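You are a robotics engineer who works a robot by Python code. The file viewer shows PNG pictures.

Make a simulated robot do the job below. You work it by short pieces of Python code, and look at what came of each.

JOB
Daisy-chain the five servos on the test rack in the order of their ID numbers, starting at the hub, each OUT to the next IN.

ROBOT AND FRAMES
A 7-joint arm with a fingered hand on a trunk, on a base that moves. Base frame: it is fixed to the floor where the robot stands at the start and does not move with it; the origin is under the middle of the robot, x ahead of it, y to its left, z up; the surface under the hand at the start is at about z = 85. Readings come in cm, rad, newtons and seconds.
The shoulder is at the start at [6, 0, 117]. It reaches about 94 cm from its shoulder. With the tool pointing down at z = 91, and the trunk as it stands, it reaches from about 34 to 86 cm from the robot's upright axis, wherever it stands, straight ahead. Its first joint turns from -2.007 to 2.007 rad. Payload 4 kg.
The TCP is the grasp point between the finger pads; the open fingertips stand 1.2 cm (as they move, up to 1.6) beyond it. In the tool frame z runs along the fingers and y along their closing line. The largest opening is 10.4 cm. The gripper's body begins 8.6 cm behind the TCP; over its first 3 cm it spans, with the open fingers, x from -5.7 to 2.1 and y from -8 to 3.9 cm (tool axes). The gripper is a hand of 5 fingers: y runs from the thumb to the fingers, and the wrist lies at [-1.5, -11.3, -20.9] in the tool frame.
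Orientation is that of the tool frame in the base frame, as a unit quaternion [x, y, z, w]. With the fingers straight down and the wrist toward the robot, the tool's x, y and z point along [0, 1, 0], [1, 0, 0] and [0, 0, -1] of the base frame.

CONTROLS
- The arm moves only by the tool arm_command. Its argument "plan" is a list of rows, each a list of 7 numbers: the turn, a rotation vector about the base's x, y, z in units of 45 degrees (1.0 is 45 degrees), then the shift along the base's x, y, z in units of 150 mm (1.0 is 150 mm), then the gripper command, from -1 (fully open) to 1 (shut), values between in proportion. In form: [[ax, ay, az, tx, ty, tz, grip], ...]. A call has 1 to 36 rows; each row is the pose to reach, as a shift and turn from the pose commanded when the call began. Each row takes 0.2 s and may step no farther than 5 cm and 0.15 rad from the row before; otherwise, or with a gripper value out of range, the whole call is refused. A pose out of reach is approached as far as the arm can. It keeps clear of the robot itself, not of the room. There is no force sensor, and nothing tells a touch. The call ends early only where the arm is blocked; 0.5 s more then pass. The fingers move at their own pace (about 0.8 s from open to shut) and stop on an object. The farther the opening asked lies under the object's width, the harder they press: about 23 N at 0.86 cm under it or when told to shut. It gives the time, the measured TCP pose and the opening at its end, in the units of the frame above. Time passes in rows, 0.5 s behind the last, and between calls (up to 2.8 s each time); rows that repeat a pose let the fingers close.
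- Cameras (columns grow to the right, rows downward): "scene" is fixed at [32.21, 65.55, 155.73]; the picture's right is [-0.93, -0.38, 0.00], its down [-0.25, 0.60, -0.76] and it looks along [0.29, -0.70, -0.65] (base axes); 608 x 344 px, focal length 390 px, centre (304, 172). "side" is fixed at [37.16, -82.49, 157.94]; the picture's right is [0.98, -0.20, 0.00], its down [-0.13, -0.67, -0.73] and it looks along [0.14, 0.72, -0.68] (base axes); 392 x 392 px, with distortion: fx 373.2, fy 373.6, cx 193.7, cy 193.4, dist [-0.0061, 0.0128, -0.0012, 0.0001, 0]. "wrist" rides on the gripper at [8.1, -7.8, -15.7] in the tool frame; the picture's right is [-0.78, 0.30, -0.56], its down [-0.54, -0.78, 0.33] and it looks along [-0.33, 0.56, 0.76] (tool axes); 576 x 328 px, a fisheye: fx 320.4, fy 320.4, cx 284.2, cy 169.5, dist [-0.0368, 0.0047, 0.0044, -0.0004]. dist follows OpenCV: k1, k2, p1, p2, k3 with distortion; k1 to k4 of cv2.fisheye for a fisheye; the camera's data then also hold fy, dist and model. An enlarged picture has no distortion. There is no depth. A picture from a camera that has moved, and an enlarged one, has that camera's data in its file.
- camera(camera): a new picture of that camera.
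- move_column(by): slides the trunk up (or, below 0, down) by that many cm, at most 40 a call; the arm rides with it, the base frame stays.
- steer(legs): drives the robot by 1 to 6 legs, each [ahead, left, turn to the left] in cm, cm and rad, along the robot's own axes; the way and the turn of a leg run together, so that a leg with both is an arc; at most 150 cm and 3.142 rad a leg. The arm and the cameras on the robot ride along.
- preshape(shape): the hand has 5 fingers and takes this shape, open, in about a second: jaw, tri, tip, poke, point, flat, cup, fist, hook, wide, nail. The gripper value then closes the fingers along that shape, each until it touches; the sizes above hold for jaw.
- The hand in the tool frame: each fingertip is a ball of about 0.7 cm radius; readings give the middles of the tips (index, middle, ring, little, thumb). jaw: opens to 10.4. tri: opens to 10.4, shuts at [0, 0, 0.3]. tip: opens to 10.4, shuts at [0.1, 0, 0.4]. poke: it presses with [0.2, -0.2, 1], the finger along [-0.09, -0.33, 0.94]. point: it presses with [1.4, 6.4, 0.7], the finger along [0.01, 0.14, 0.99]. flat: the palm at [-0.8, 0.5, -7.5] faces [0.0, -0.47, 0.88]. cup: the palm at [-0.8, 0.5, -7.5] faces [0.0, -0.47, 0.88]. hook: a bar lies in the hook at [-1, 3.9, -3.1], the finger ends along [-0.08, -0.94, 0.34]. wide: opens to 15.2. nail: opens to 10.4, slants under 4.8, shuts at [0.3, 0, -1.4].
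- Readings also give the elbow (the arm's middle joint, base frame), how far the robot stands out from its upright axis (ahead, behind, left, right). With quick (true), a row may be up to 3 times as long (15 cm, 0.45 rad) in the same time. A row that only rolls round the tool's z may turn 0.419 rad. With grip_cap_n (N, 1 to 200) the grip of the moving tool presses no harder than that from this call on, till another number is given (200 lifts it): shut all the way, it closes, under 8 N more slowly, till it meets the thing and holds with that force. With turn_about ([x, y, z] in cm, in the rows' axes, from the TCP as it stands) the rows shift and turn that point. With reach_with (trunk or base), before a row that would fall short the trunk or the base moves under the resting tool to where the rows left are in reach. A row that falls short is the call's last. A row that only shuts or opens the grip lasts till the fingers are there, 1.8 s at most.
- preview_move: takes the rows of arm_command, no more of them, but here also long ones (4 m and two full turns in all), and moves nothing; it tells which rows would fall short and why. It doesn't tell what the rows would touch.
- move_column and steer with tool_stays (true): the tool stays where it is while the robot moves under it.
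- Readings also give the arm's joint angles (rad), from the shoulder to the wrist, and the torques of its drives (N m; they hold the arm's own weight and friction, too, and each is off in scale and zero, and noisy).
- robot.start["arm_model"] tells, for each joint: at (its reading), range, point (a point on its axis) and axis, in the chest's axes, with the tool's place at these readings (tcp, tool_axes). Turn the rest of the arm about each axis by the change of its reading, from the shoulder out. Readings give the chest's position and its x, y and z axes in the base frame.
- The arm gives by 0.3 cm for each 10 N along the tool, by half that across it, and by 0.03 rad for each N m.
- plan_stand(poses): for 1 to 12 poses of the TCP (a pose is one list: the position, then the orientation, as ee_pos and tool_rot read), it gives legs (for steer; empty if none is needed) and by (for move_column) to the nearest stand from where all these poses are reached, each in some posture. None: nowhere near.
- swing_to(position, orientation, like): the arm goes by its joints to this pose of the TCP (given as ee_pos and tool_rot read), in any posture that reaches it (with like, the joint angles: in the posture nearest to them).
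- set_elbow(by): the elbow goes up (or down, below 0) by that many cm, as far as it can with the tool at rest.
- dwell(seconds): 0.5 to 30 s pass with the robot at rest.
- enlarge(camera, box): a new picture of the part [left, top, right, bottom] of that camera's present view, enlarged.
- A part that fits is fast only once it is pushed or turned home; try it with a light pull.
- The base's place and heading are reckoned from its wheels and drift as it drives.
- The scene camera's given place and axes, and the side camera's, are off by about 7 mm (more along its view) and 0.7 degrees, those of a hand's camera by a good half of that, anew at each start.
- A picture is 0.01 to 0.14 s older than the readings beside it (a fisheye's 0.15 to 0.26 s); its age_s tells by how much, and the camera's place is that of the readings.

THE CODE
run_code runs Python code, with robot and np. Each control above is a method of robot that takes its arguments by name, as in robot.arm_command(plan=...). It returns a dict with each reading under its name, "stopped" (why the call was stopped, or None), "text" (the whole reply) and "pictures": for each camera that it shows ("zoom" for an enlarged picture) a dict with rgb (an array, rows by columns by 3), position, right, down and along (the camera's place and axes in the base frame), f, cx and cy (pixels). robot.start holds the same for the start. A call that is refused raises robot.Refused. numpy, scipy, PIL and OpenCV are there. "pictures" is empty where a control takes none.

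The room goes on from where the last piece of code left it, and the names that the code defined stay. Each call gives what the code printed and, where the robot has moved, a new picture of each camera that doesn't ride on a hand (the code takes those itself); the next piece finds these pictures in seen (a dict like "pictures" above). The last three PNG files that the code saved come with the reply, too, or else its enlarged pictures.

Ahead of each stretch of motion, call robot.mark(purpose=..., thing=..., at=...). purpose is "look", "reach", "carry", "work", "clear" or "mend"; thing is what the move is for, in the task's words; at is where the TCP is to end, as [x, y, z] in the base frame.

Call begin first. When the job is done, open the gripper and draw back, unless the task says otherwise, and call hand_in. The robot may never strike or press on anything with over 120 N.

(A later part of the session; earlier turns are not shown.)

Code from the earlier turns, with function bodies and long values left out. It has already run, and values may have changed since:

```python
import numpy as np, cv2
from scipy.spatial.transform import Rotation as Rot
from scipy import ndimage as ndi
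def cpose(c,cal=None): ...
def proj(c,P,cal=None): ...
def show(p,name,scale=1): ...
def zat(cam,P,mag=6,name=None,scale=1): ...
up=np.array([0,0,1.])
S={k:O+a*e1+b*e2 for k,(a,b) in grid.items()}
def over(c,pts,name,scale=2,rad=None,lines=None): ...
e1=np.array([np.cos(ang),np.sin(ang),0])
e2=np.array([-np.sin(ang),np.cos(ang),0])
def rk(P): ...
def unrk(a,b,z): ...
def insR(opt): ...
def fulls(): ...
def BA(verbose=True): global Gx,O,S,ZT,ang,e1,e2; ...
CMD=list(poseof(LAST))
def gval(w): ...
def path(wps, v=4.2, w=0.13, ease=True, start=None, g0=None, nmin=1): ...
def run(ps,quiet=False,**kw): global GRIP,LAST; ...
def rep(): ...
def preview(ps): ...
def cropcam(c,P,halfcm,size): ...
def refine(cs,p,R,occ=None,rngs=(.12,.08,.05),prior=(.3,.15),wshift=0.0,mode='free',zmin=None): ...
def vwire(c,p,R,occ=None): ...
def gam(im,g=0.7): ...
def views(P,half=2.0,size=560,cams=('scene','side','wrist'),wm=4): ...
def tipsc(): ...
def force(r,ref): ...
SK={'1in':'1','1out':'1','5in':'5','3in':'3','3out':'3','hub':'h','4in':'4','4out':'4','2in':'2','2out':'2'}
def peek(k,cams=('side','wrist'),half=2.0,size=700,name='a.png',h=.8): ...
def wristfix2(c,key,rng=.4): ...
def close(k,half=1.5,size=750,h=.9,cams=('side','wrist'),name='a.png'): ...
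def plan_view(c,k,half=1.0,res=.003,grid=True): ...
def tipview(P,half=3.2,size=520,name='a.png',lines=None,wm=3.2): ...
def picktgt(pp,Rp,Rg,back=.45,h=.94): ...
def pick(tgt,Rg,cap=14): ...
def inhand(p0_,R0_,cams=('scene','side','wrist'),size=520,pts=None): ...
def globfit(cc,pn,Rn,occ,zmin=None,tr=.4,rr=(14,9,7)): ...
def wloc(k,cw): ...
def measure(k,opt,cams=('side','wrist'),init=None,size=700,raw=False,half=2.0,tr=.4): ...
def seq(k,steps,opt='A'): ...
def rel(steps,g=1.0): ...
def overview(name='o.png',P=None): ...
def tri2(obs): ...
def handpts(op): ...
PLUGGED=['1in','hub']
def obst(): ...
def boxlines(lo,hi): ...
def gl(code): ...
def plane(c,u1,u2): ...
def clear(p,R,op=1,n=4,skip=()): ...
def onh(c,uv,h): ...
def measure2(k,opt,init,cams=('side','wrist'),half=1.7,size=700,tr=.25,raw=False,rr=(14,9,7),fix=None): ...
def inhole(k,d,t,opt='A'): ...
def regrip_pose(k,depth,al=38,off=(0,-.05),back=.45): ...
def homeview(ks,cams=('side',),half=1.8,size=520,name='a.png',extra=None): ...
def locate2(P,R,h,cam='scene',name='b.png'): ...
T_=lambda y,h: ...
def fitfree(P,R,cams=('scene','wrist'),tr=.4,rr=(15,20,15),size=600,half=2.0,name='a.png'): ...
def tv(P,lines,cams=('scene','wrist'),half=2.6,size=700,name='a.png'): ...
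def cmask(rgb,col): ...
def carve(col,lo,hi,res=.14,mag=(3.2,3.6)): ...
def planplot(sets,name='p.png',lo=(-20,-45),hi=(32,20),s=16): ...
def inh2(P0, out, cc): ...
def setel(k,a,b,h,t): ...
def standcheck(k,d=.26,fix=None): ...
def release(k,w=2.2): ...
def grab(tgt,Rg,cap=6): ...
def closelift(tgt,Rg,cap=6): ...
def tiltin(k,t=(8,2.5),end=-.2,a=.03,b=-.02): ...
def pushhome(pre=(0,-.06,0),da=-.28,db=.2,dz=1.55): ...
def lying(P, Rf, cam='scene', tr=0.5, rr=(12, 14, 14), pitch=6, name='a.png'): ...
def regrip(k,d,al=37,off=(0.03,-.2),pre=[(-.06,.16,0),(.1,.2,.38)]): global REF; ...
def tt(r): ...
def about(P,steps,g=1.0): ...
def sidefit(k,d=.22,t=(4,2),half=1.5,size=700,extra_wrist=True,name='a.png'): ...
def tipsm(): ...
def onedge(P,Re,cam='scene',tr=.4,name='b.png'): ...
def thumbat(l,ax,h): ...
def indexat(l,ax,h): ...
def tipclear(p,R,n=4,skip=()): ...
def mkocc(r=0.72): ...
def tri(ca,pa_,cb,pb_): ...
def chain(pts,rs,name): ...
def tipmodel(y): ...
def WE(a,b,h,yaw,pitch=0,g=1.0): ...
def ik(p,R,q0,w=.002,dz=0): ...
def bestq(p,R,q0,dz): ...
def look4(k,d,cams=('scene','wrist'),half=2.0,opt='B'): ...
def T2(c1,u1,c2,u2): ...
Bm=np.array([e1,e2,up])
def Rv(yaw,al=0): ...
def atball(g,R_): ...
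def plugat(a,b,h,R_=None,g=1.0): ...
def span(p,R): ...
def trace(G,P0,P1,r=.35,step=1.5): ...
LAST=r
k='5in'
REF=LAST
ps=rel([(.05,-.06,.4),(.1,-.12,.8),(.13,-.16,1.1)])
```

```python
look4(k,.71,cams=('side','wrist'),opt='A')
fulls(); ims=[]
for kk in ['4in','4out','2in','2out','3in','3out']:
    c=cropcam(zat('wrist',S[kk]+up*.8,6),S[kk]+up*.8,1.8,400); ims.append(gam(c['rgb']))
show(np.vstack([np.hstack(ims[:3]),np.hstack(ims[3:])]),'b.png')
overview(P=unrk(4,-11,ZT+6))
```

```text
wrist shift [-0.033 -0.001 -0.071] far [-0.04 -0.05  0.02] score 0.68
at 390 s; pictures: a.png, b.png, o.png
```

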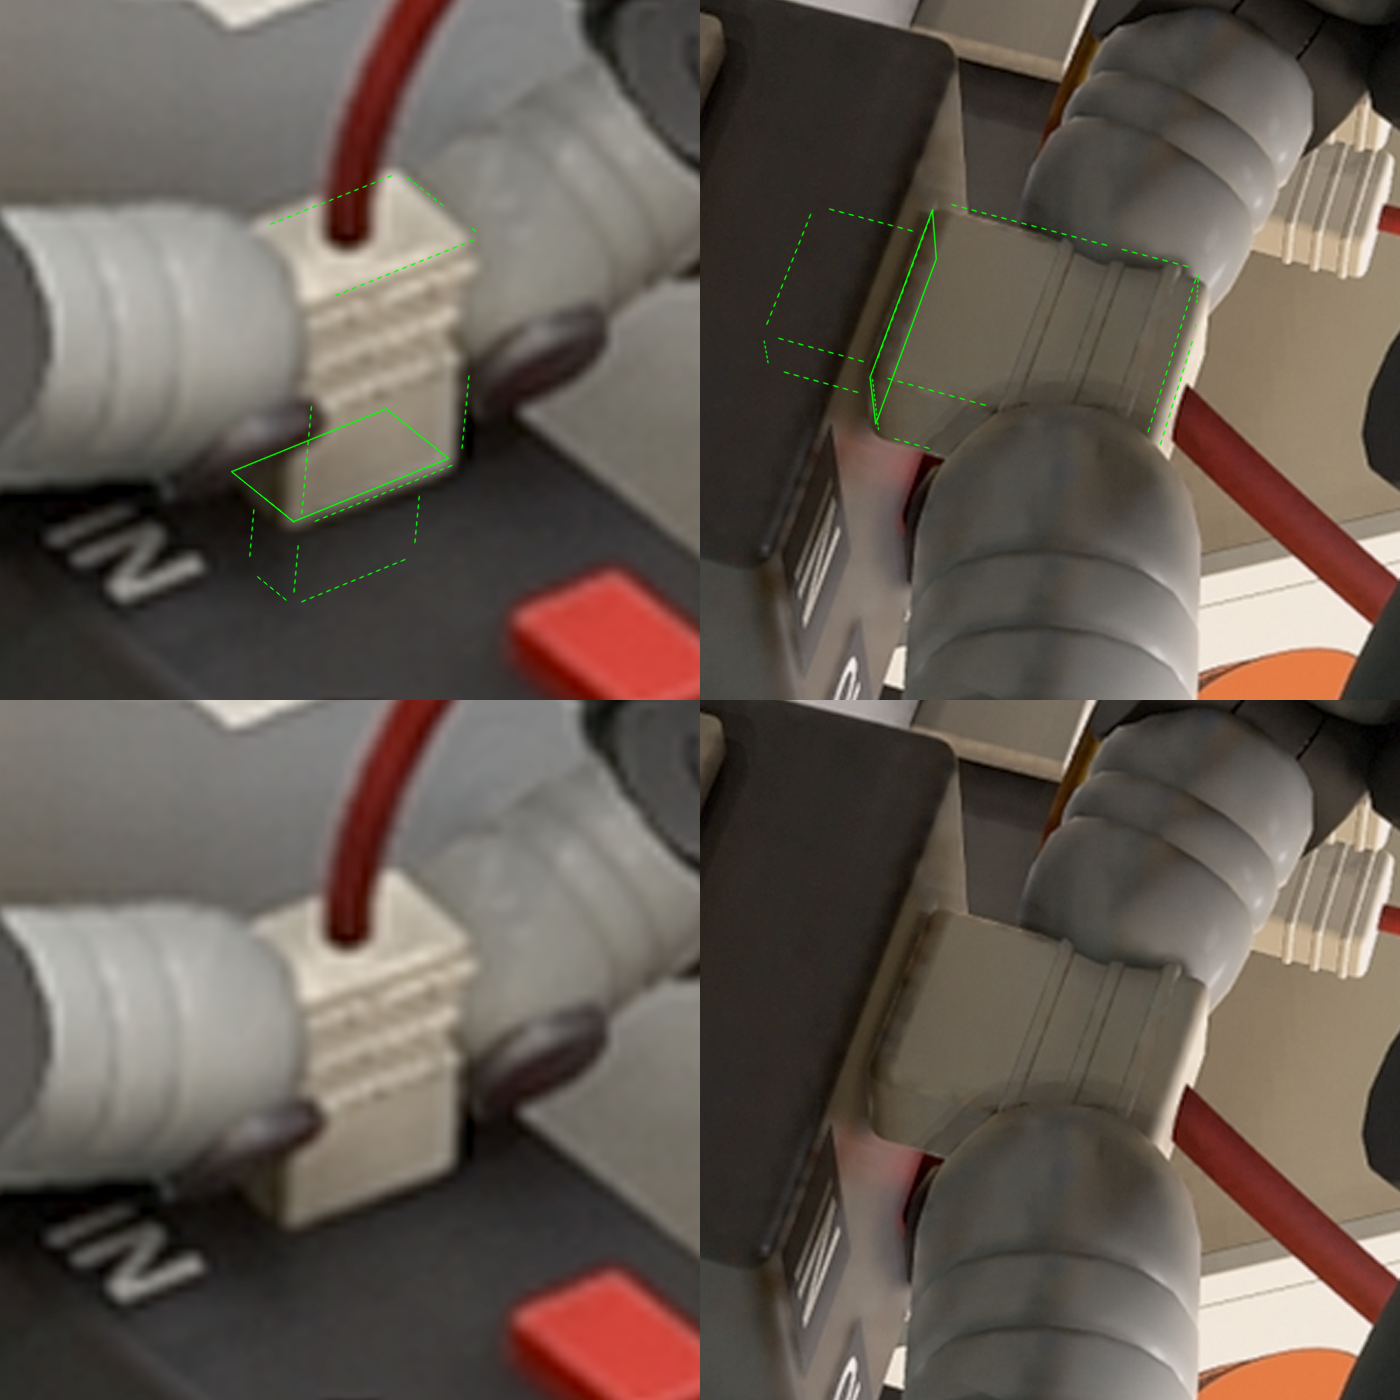

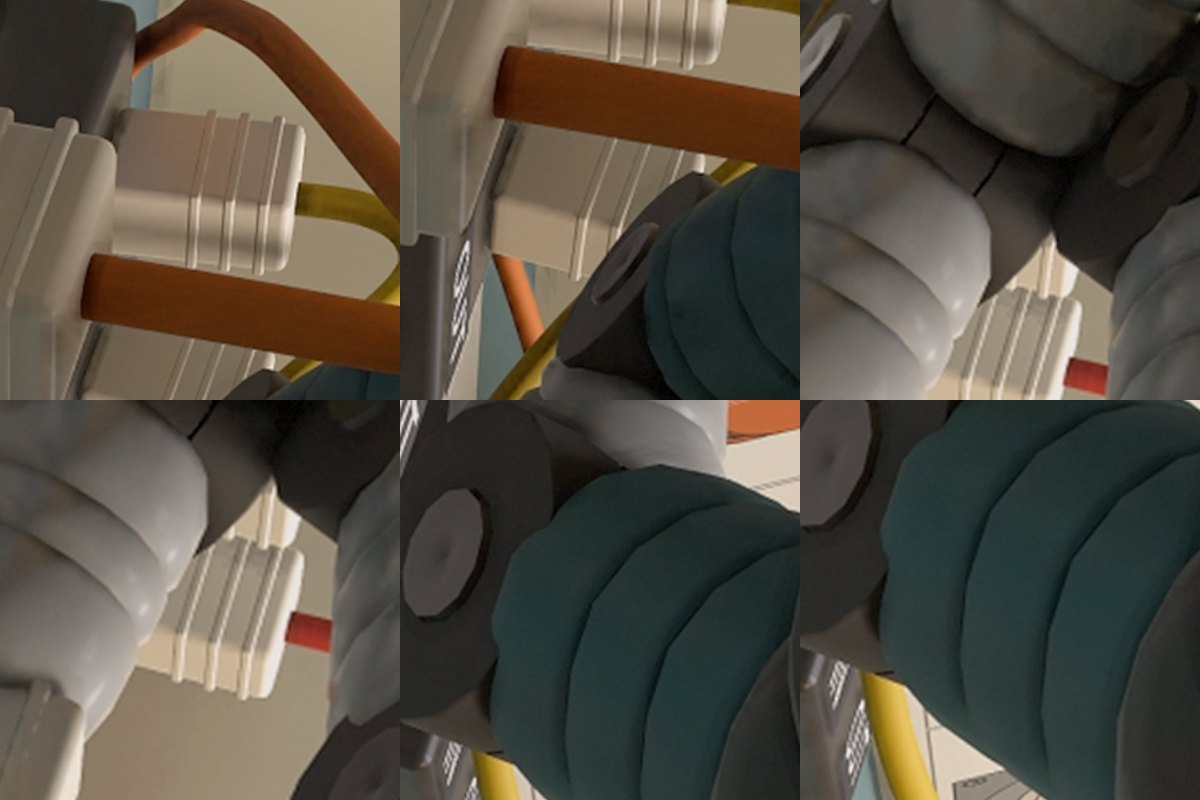

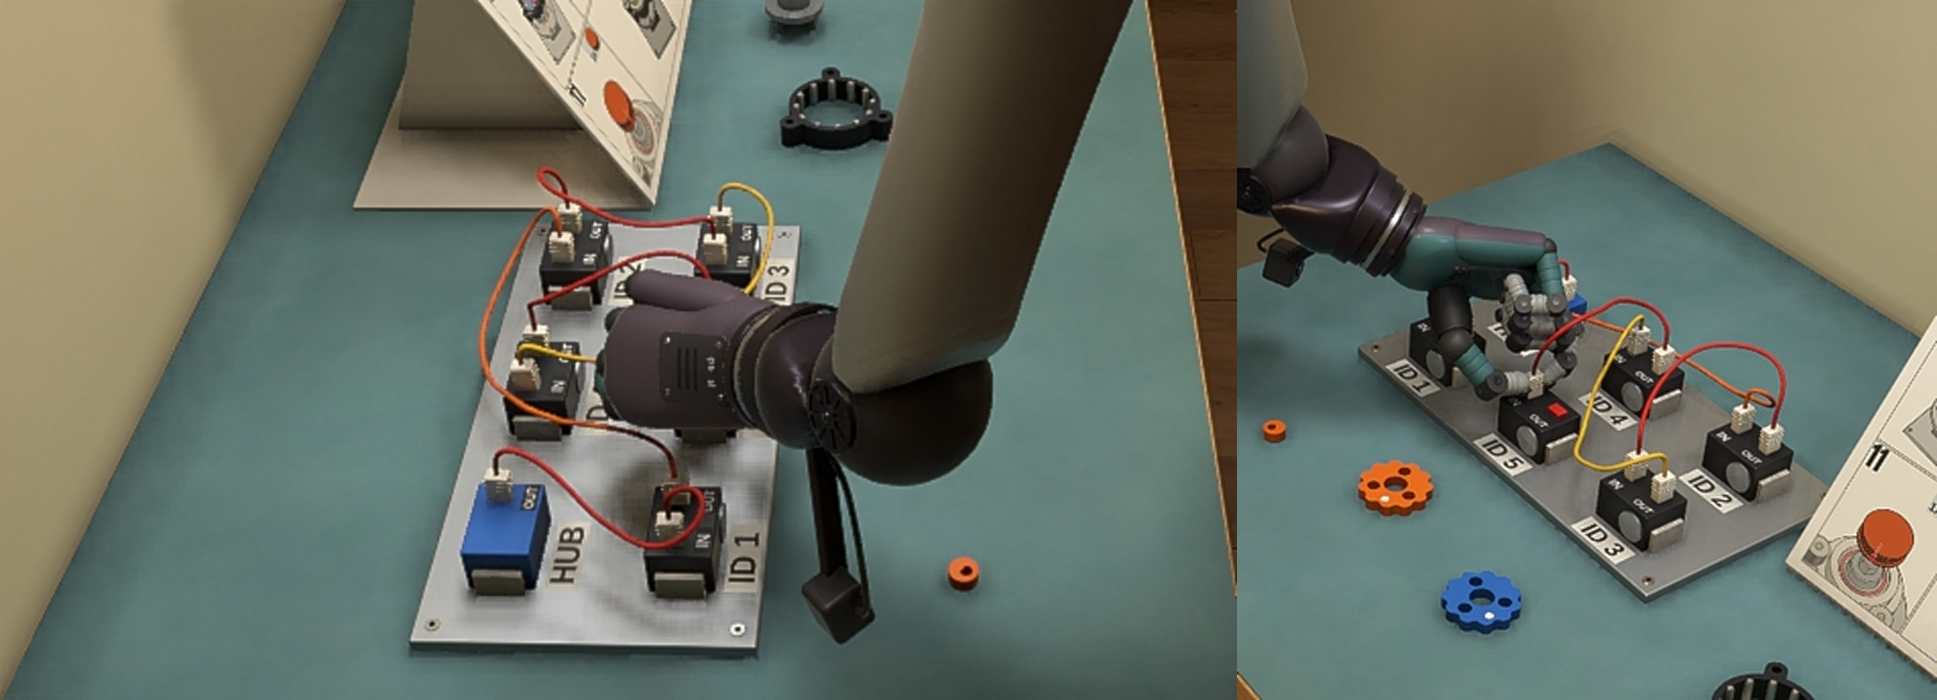

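```python
ps=rel([(.03,-.02,.12),(.05,-.04,.22)])
r=run(ps); print(force(LAST,REF))
```

```text
t 390.6 tcp [ -0.048 -11.921  89.32 ] err [-0.018 -0.021 -0.113] rot [-0.05  0.15  0.1 ] w 0.62 tips [0.28, 1.11, -1.32] [0.33, -1.11, -1.6] 
 q [-0.274, 0.953, -0.009, 1.946, 1.211, -0.962, -1.4] tau [-0.23, -24.72, -2.21, -1.73, -0.07, -1.55, -0.07] elbow [-20.   2. 137.]
["joints allow a turn about the tool's z of: [5.585, -0.698]"]
[ 2.1  0.7 -7.5]
at 391 s; pictures: scene, side
```

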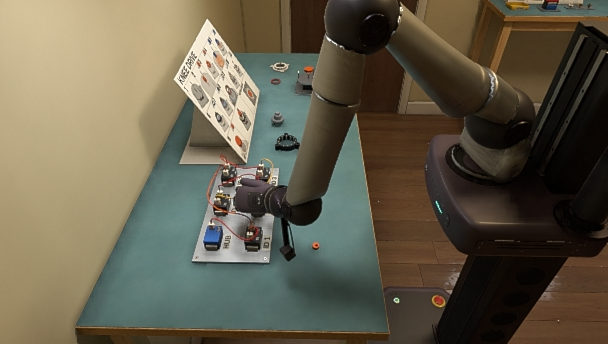

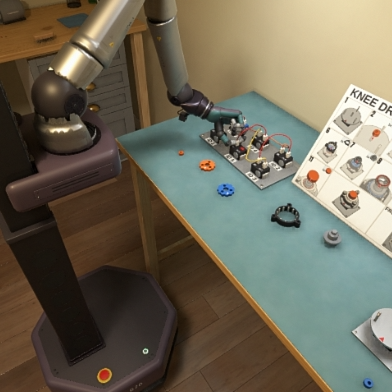

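```python
look4(k,.71,cams=('side','wrist'),opt='A')
def seat(kk,cams=('scene','side'),size=450):
    cc=views(S[kk]+up*.8,1.6,size,cams=cams,wm=5); occ0=mkocc()
    ms={}
    for c in cc:
        m=cmask(c['rgb'],'yellow')|cmask(c['rgb'],'red')|cmask(c['rgb'],'orange'); ms[c['name']]=(cpose(c)[0],c,ndi.binary_dilation(m,iterations=8))
    def occ(o,P):
        for o2,c,m in ms.values():
            if np.linalg.norm(o-o2)<1:
                u,v=np.rint(proj(c,P)).astype(int).ravel()[:2]
                if 0<=u<size and 0<=v<size and m[v,u]: return True
        return occ0(o,P)
    p_,R_=inhole(kk,.71,(0,0)); zmin=S[kk][2]+.05
    p_,R_,fv=globfit(cc,p_,R_,occ,zmin,.2,(7,7,6)); p_,R_,i=refine(cc,p_,R_,occ,rngs=(.05,.04),zmin=zmin)
    base=p_+R_[:,0]*.805; rv=np.degrees(Bm@Rot.from_matrix(R_@insR('A').T).as_rotvec())
    print(kk,'base a,b,h',(rk(base)-rk(S[kk])).round(2),'tilt',rv.round(1),i['n'])
    p0,R0=inhole(kk,.71,(0,0))
    return np.hstack([over(dict(c,rgb=gam(c['rgb'])),(),None,1,None,vwire(c,p0,R0,occ)) for c in cc])
im=[seat(kk) for kk in ['4in','4out','2in','2out','3in','3out']]
show(np.vstack([np.hstack(im[0:2]),np.hstack(im[2:4]),np.hstack(im[4:6])]),'b.png')
```

```text
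wrist shift [-0.079 -0.031 -0.027] far [-0.05 -0.05  0.01] score 0.68
4in base a,b,h [0.02 0.03 0.09] tilt [-1.2  5.2 -4.4] [150, 140]
4out base a,b,h [-0.01 -0.01  0.06] tilt [ 1.5 -1.3 -2.6] [115, 116]
2in base a,b,h [-0.04  0.01  0.04] tilt [-0.  -0.4 -4.6] [151, 142]
2out base a,b,h [-0.06  0.01  0.05] tilt [ 0.1 -0.7 -3.4] [117, 146]
3in base a,b,h [-0.04 -0.    0.08] tilt [-1.2  2.2 -4.6] [150, 100]
3out base a,b,h [-0.06 -0.02  0.06] tilt [-1.9 -0.3 -3.3] [125, 148]
at 391 s; pictures: a.png, b.png
```

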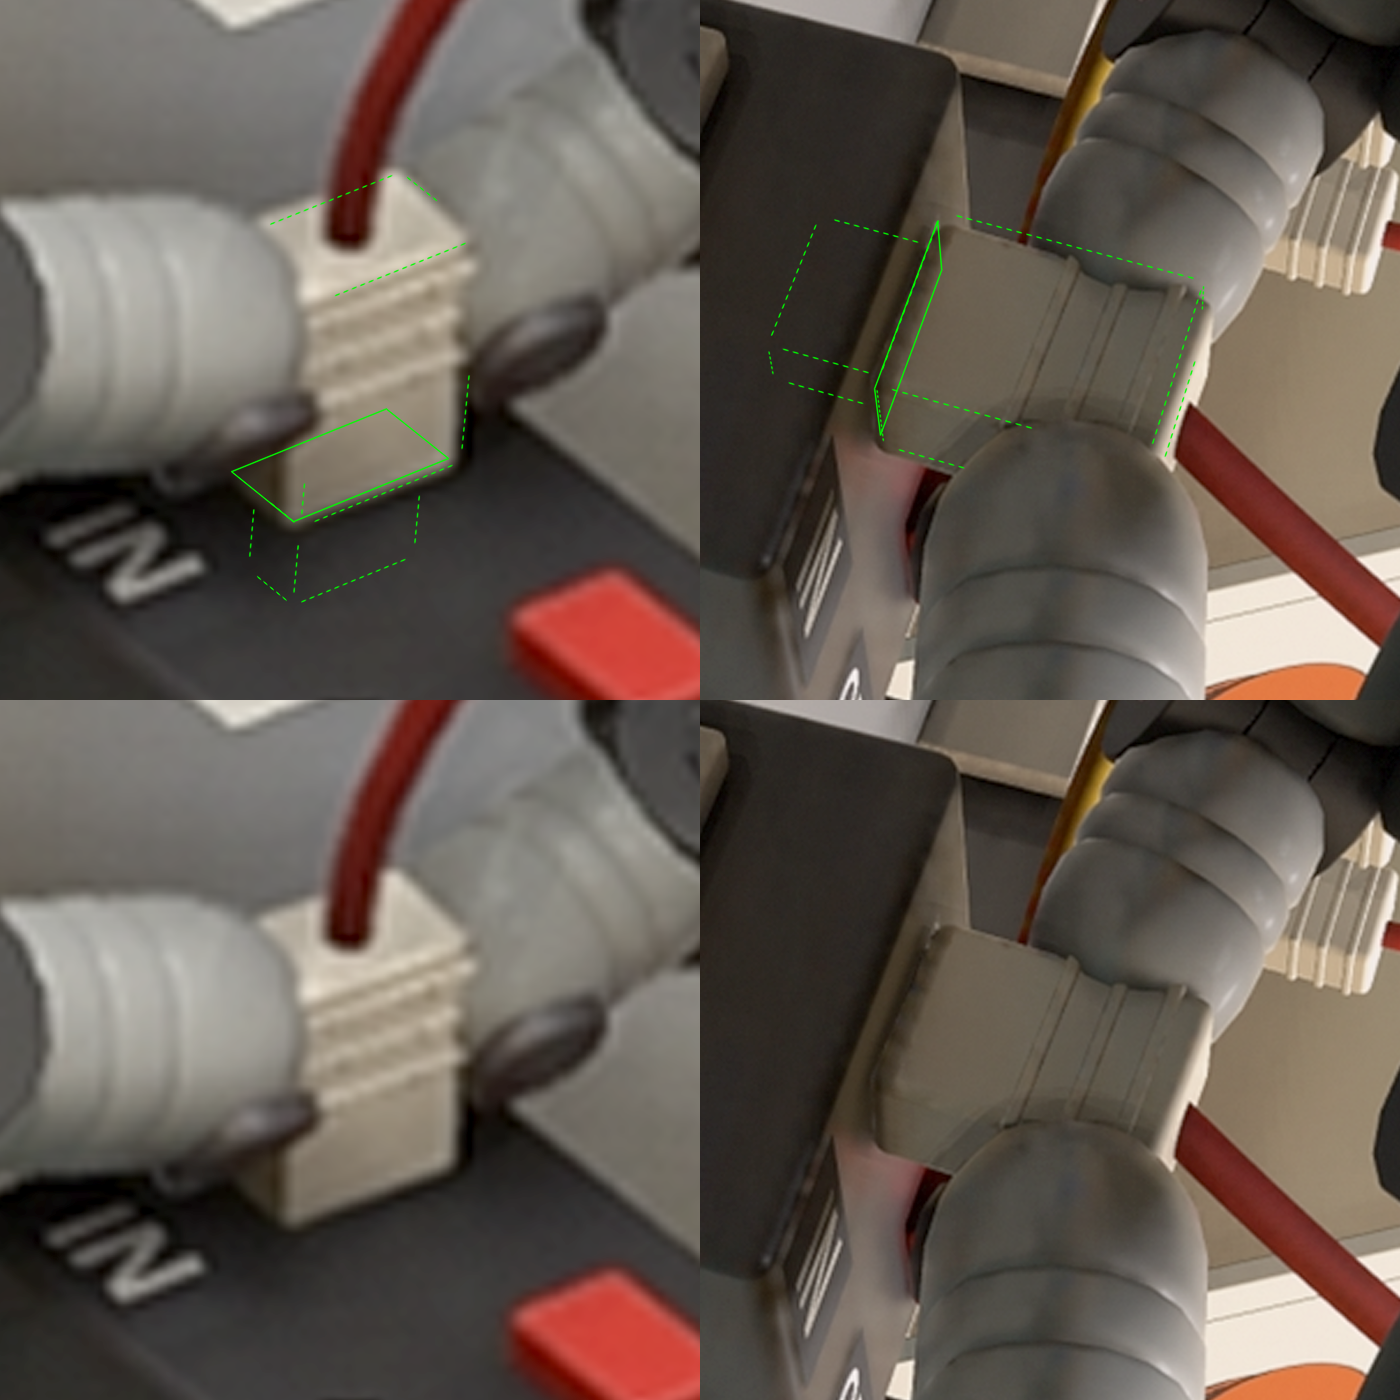

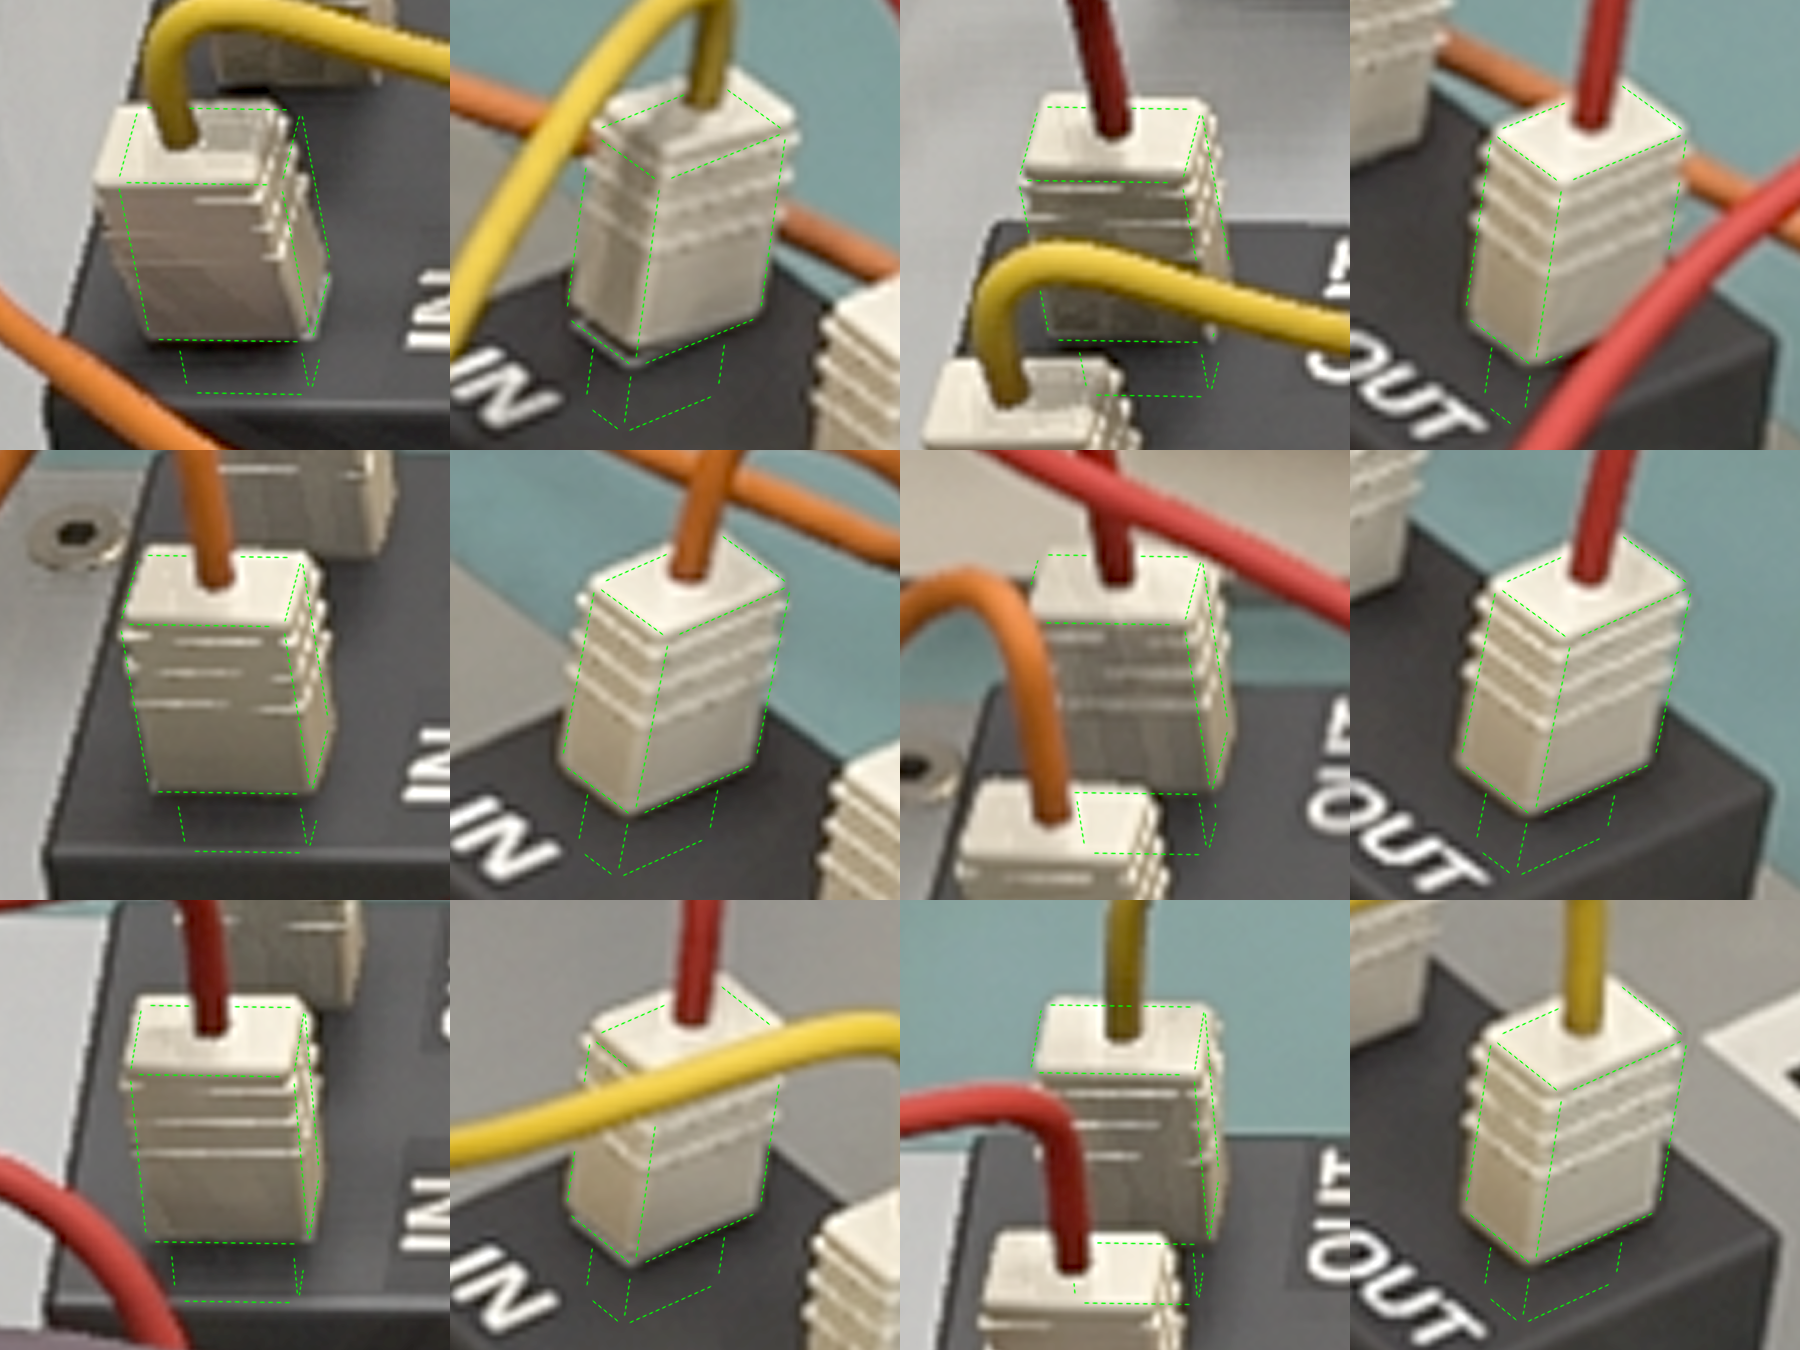

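```python
PLUGGED.append('5in')
k='4in'; p0_,R0_=CMD[0].copy(),CMD[1].copy(); g2=gval(2.1)
pt,Rt=regrip_pose(k,.68,al=38,off=(.05,-.05),back=.42)
first=[(p0_-.2*up,R0_,1.0),(p0_-.2*up,R0_,g2),(p0_+.4*e2+.8*up,R0_,g2)]
wps=[(p0_+1.4*e2+3.0*up+.6*e1,R0_,g2),(pt-3.0*e1+2.0*e2+3.8*up,Rt,g2),(pt+1.9*e2+1.8*up,Rt,g2)]
ps=path(wps,v=2.6,start=first[-1][:2],g0=g2)+[(pt+1.4*e2+.5*up,Rt,g2),(pt+.7*e2+.12*up,Rt,g2),(pt+.15*e2,Rt,g2),(pt,Rt,g2)]
print([clear(p,R,1,1,skip=('p5in','p4in'))[0] for p,R,g in first+ps]); print([clear(p,R,1,1)[0] for p,R,g in first+ps]); preview(first+ps)
Go=carve('orange',(6,-17,2),(15,-6,7),res=.1,mag=(3,3.6)); Co,ln=trace(Go,np.array([7.1,-7.1,5.6]),np.array([12,-17,4.]),r=.9,step=1); print(Co.round(1))
```

```text
[(0.55, 'ID5', 'thumb'), (0.55, 'ID5', 'thumb'), (1.55, 'ID5', 'nails'), (2.91, 'ID5', 'thumb'), (4.07, 'ID5', 'nails'), (4.27, 'ID4', 'nails'), (4.15, 'ID4', 'nails'), (3.05, 'ID4', 'nails'), (2.33, 'ID4', 'nails'), (1.01, 'ID4', 'nails'), (0.63, 'ID4', 'thumb'), (0.51, 'ID4', 'thumb'), (0.51, 'ID4', 'thumb')]
[(0.5, 'p5in', 'index'), (0.5, 'p5in', 'index'), (0.62, 'p5in', 'index'), (1.54, 'p5in', 'nails'), (2.56, 'p5in', 'nails'), (3.15, 'p5in', 'thumb'), (2.67, 'p4in', 'nails'), (1.71, 'p4in', 'nails'), (1.47, 'p4in', 'nails'), (0.8, 'p4in', 'thumb'), (0.48, 'p4in', 'thumb'), (0.45, 'p4in', 'thumb'), (0.45, 'p4in', 'thumb')]
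every row is in reach
fingertips at the last pose, as now bent (base frame): [[77.9, 11.8, 89.8], [75.6, 14.0, 93.5], [75.7, 13.5, 95.3], [75.8, 13.1, 96.5], [75.9, 11.2, 90.0]]
[[ 7.4 -7.2  5. ]
 [ 8.1 -7.7  4.7]
 [ 9.  -8.5  4.3]
 [ 9.5 -9.   4.2]]
at 391 s; pictures: scene, side, 2150_zoom.png, 2151_zoom.png
```

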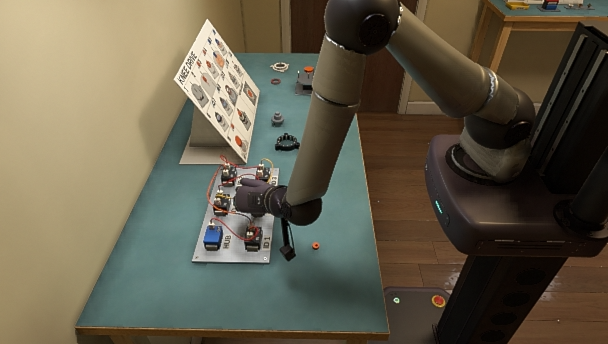

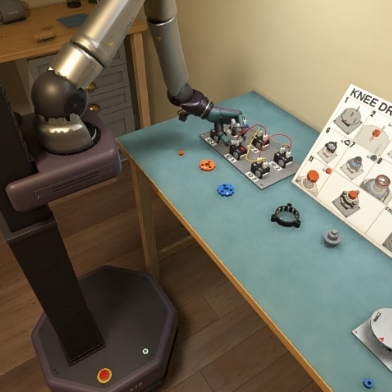

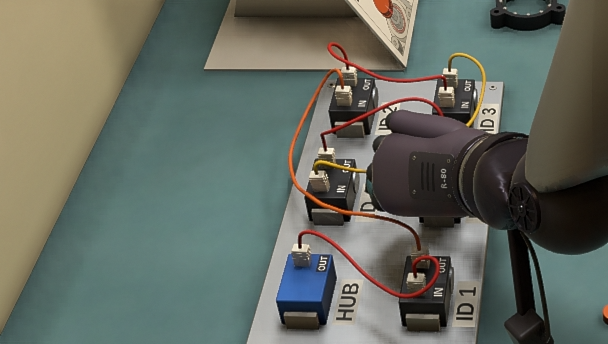

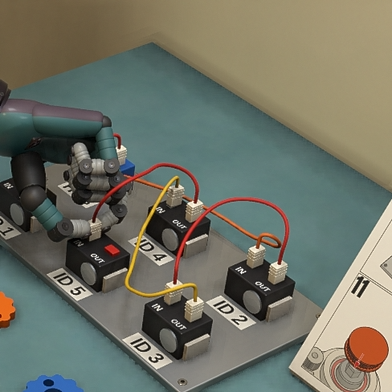

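```python
robot.mark(purpose='clear',thing='plug in ID5 IN',at=[float(x) for x in first[-1][0]])
r=run(first,quiet=True)
robot.mark(purpose='mend',thing='yellow plug standing askew in ID4 IN',at=[float(x) for x in pt])
r=run(ps); REF=LAST
```

```text
t 394.6 tcp [  8.976 -11.808  89.35 ] err [-0.074 -0.     0.18 ] rot [-0.29  0.06  0.03] w 2.17 tips [0.17, 1.77, -1.38] [0.26, -1.89, -1.51] 
 q [-0.225, 1.04, -0.016, 1.639, 1.325, -0.86, -1.651] tau [0.16, -24.9, -1.31, -2.85, -0.68, -0.56, 0.11] elbow [-18.   1. 135.]
["joints allow a turn about the tool's z of: [2.269, -0.698]"]
at 395 s; pictures: scene, side
```

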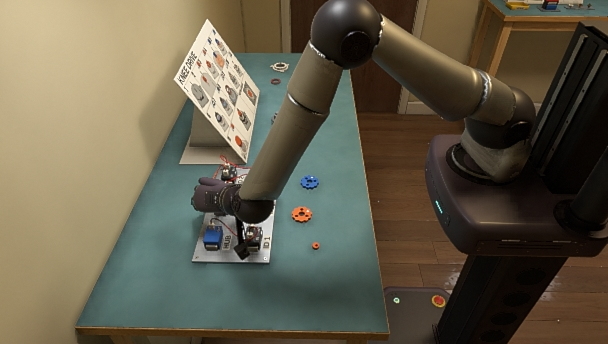

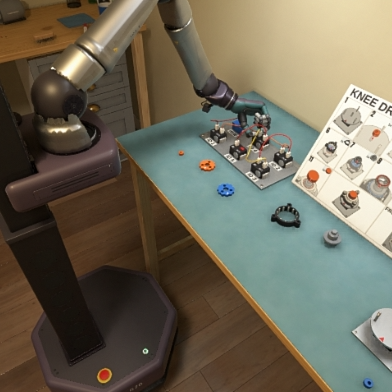

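```python
cc=views(S[k]+up*1.2,3.2,800,cams=('side','wrist'),wm=3.4)
cw=zat('wrist',S[k],2.6); sh=wristfix2(cw,SK[k]); cc[1]['position']=np.array(cc[1]['position'])-sh
p_,R_=inhole(k,.68,(-1,5))
show(np.hstack([over(dict(c,rgb=gam(c['rgb'])),tipsc()[[0,4]],None,1,.72,vwire(c,p_,R_,mkocc())) for c in cc]),'a.png')
print(((tipsc()[[0,4]]-p_)@R_).round(2).tolist(),((tipsm()[[0,4]]-p_)@R_).round(2).tolist())
overview(P=unrk(5,-9,ZT+5))
```

```text
wrist shift [-0.24  -0.079 -0.146] far [ 0.    0.08 -0.28] score 0.68
[[-0.56, -1.65, -0.15], [-0.25, 2.0, 0.01]] [[-0.72, -1.56, -0.15], [-0.42, 2.09, 0.01]]
at 395 s; pictures: a.png, o.png
```

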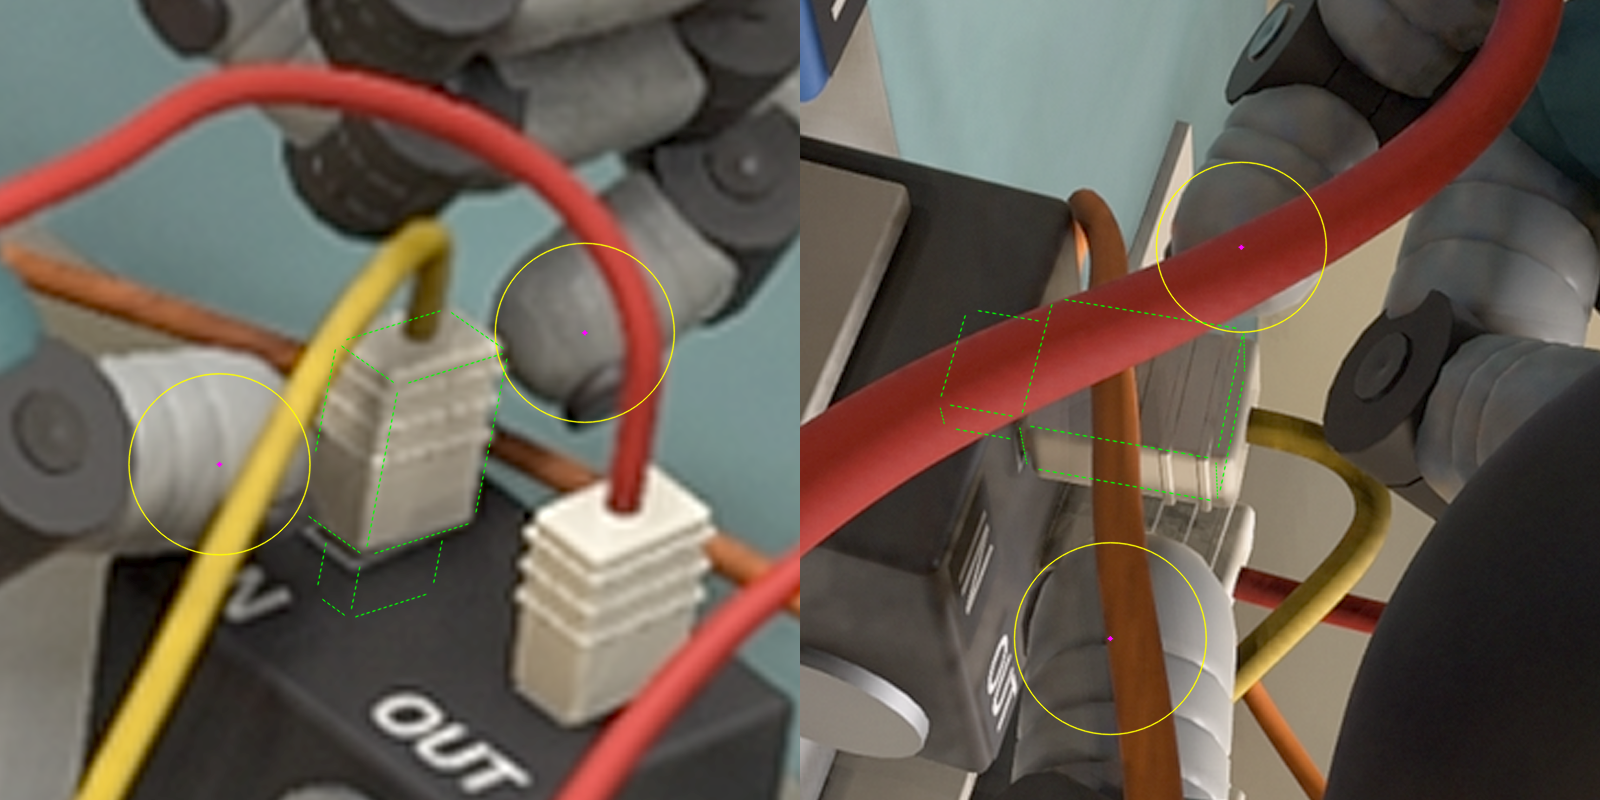

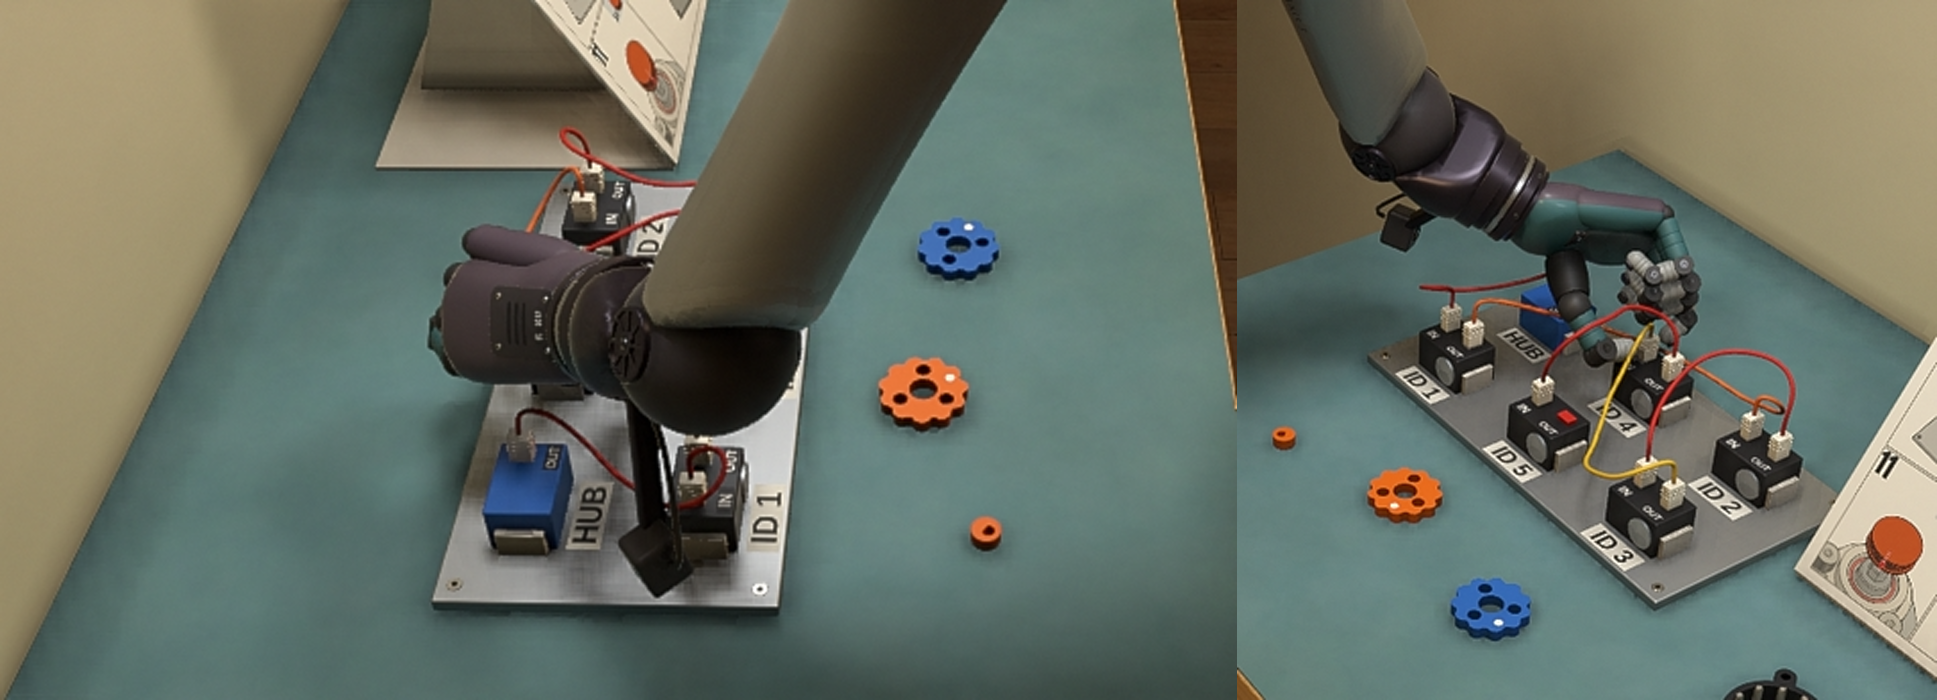

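```python
robot.mark(purpose='mend',thing='yellow plug standing askew in ID4 IN',at=[float(x) for x in CMD[0]-up*1.05])
pushhome(pre=(0,0,0),da=-.27,db=.17,dz=1.05)
```

```text
t 397.1 tcp [  8.977 -11.723  88.92 ] err [ 0.197 -0.085  0.8  ] rot [ 0.21 -0.47 -0.13] w 0.63 tips [0.33, 1.11, -1.27] [0.04, -1.09, -1.61] 
 q [-0.229, 1.052, -0.017, 1.635, 1.312, -0.867, -1.627] tau [-1.22, -13.1, 3.56, 0.54, 1.2, 1.45, 0.23] elbow [-18.   1. 134.]
["joints allow a turn about the tool's z of: [2.269, -0.698]"]
[-1.7 -1.9 21.7]
at 397 s; pictures: scene, side
```

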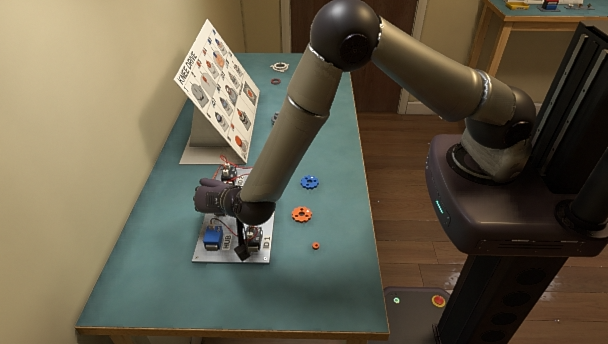

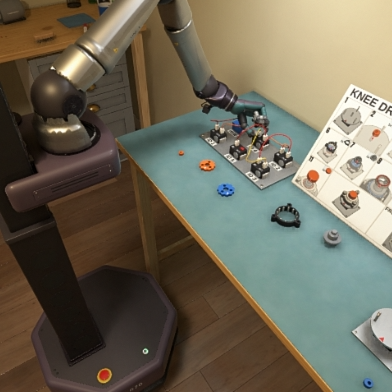

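```python
look4(k,.71,cams=('side','wrist'),opt='A')
```

```text
wrist shift [-0.107 -0.015 -0.182] far [-0.02 -0.01 -0.02] score 0.68
at 397 s; pictures: a.png
```

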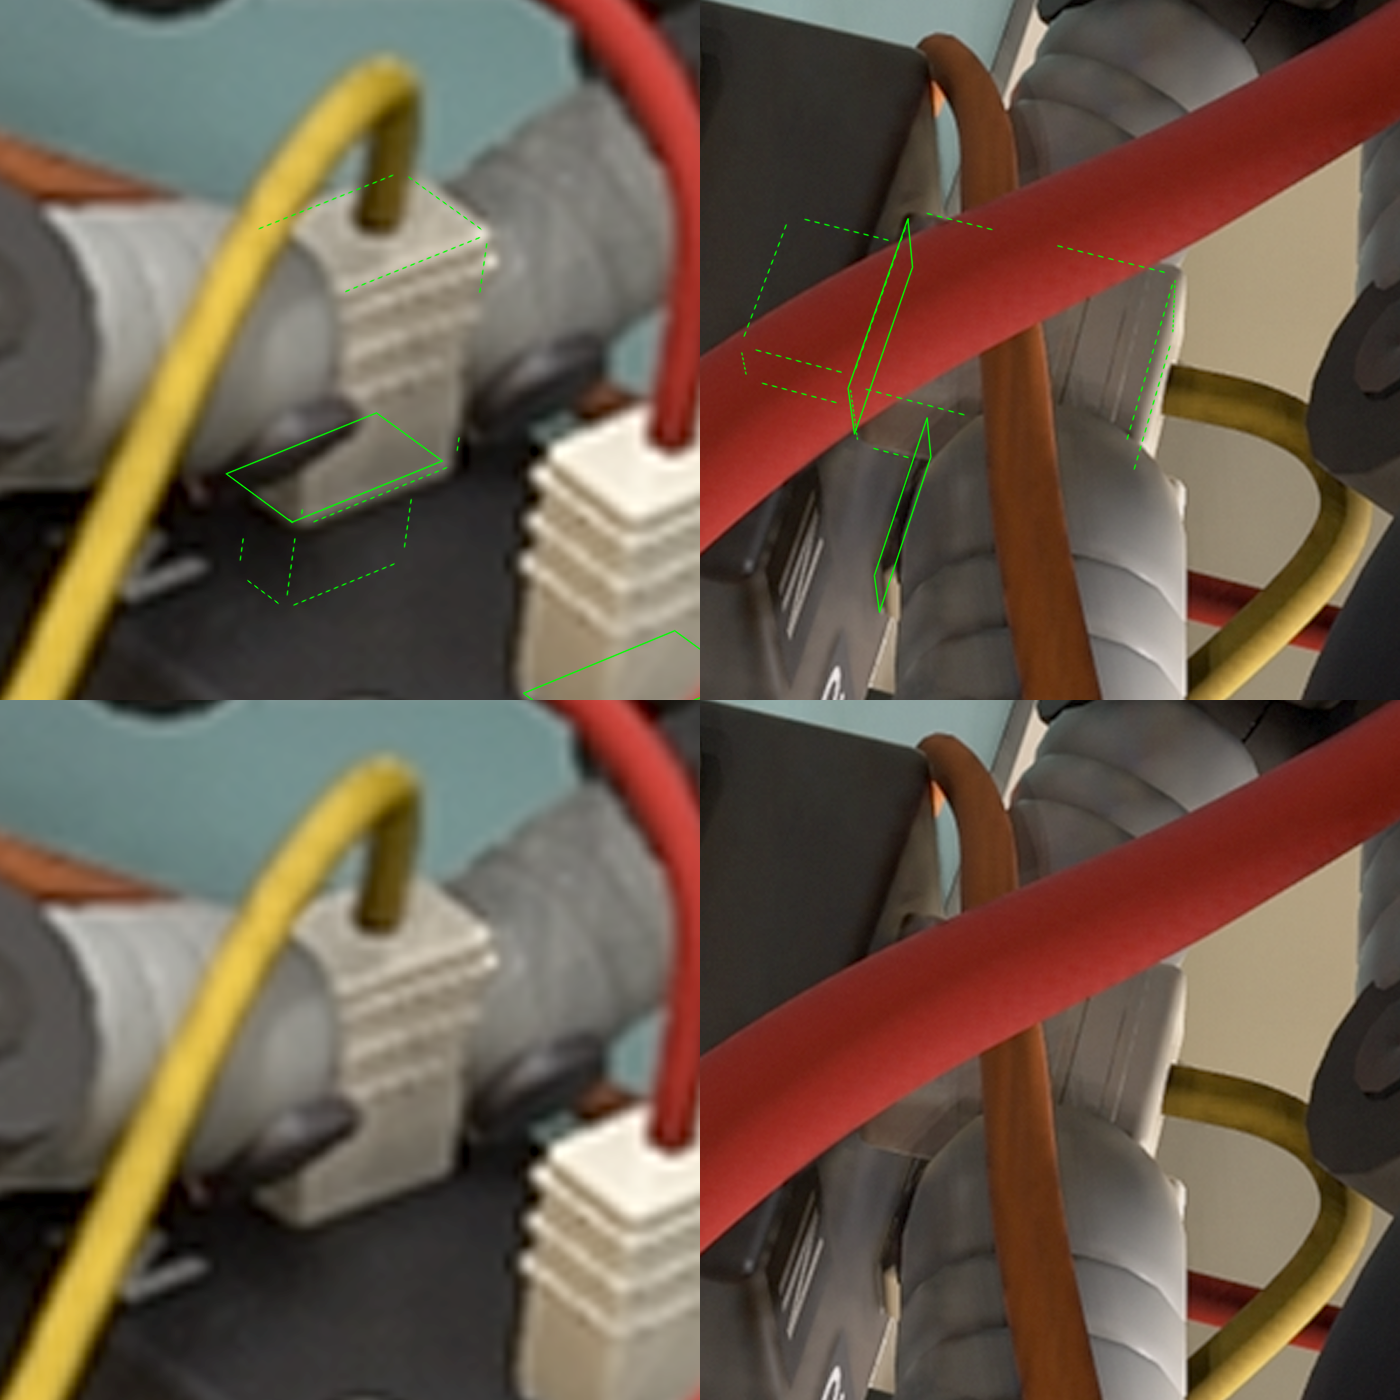

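```python
ps=rel([(.03,-.05,.4),(.07,-.1,.8),(.1,-.14,1.1)])
robot.mark(purpose='work',thing='yellow plug in ID4 IN, light pull',at=[float(x) for x in ps[-1][0]])
r=run(ps); print(force(LAST,REF))
```

```text
t 398.0 tcp [  9.014 -11.877  89.21 ] err [ 0.134 -0.099 -0.01 ] rot [-0.19  0.12 -0.08] w 0.6 tips [0.33, 1.11, -1.27] [0.13, -1.02, -1.57] 
 q [-0.225, 1.038, -0.017, 1.646, 1.318, -0.86, -1.639] tau [-0.36, -25.68, -1.42, -1.77, -0.09, -0.84, 0.01] elbow [-18.   1. 135.]
["joints allow a turn about the tool's z of: [2.269, -0.698]"]
[ 4.6 -1.2 -3.7]
at 398 s; pictures: scene, side
```

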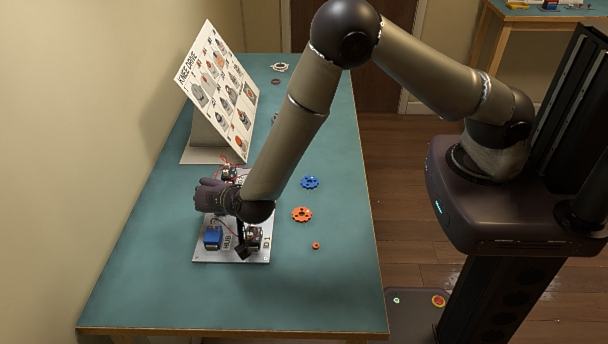

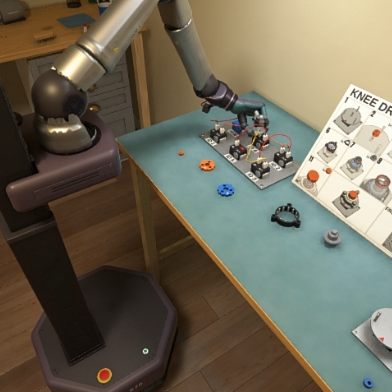

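```python
look4(k,.71,cams=('side','wrist'),opt='A')
```

```text
wrist shift [-0.033 -0.021  0.028] far [ 0.02 -0.06  0.32] score 0.71
at 398 s; pictures: a.png
```

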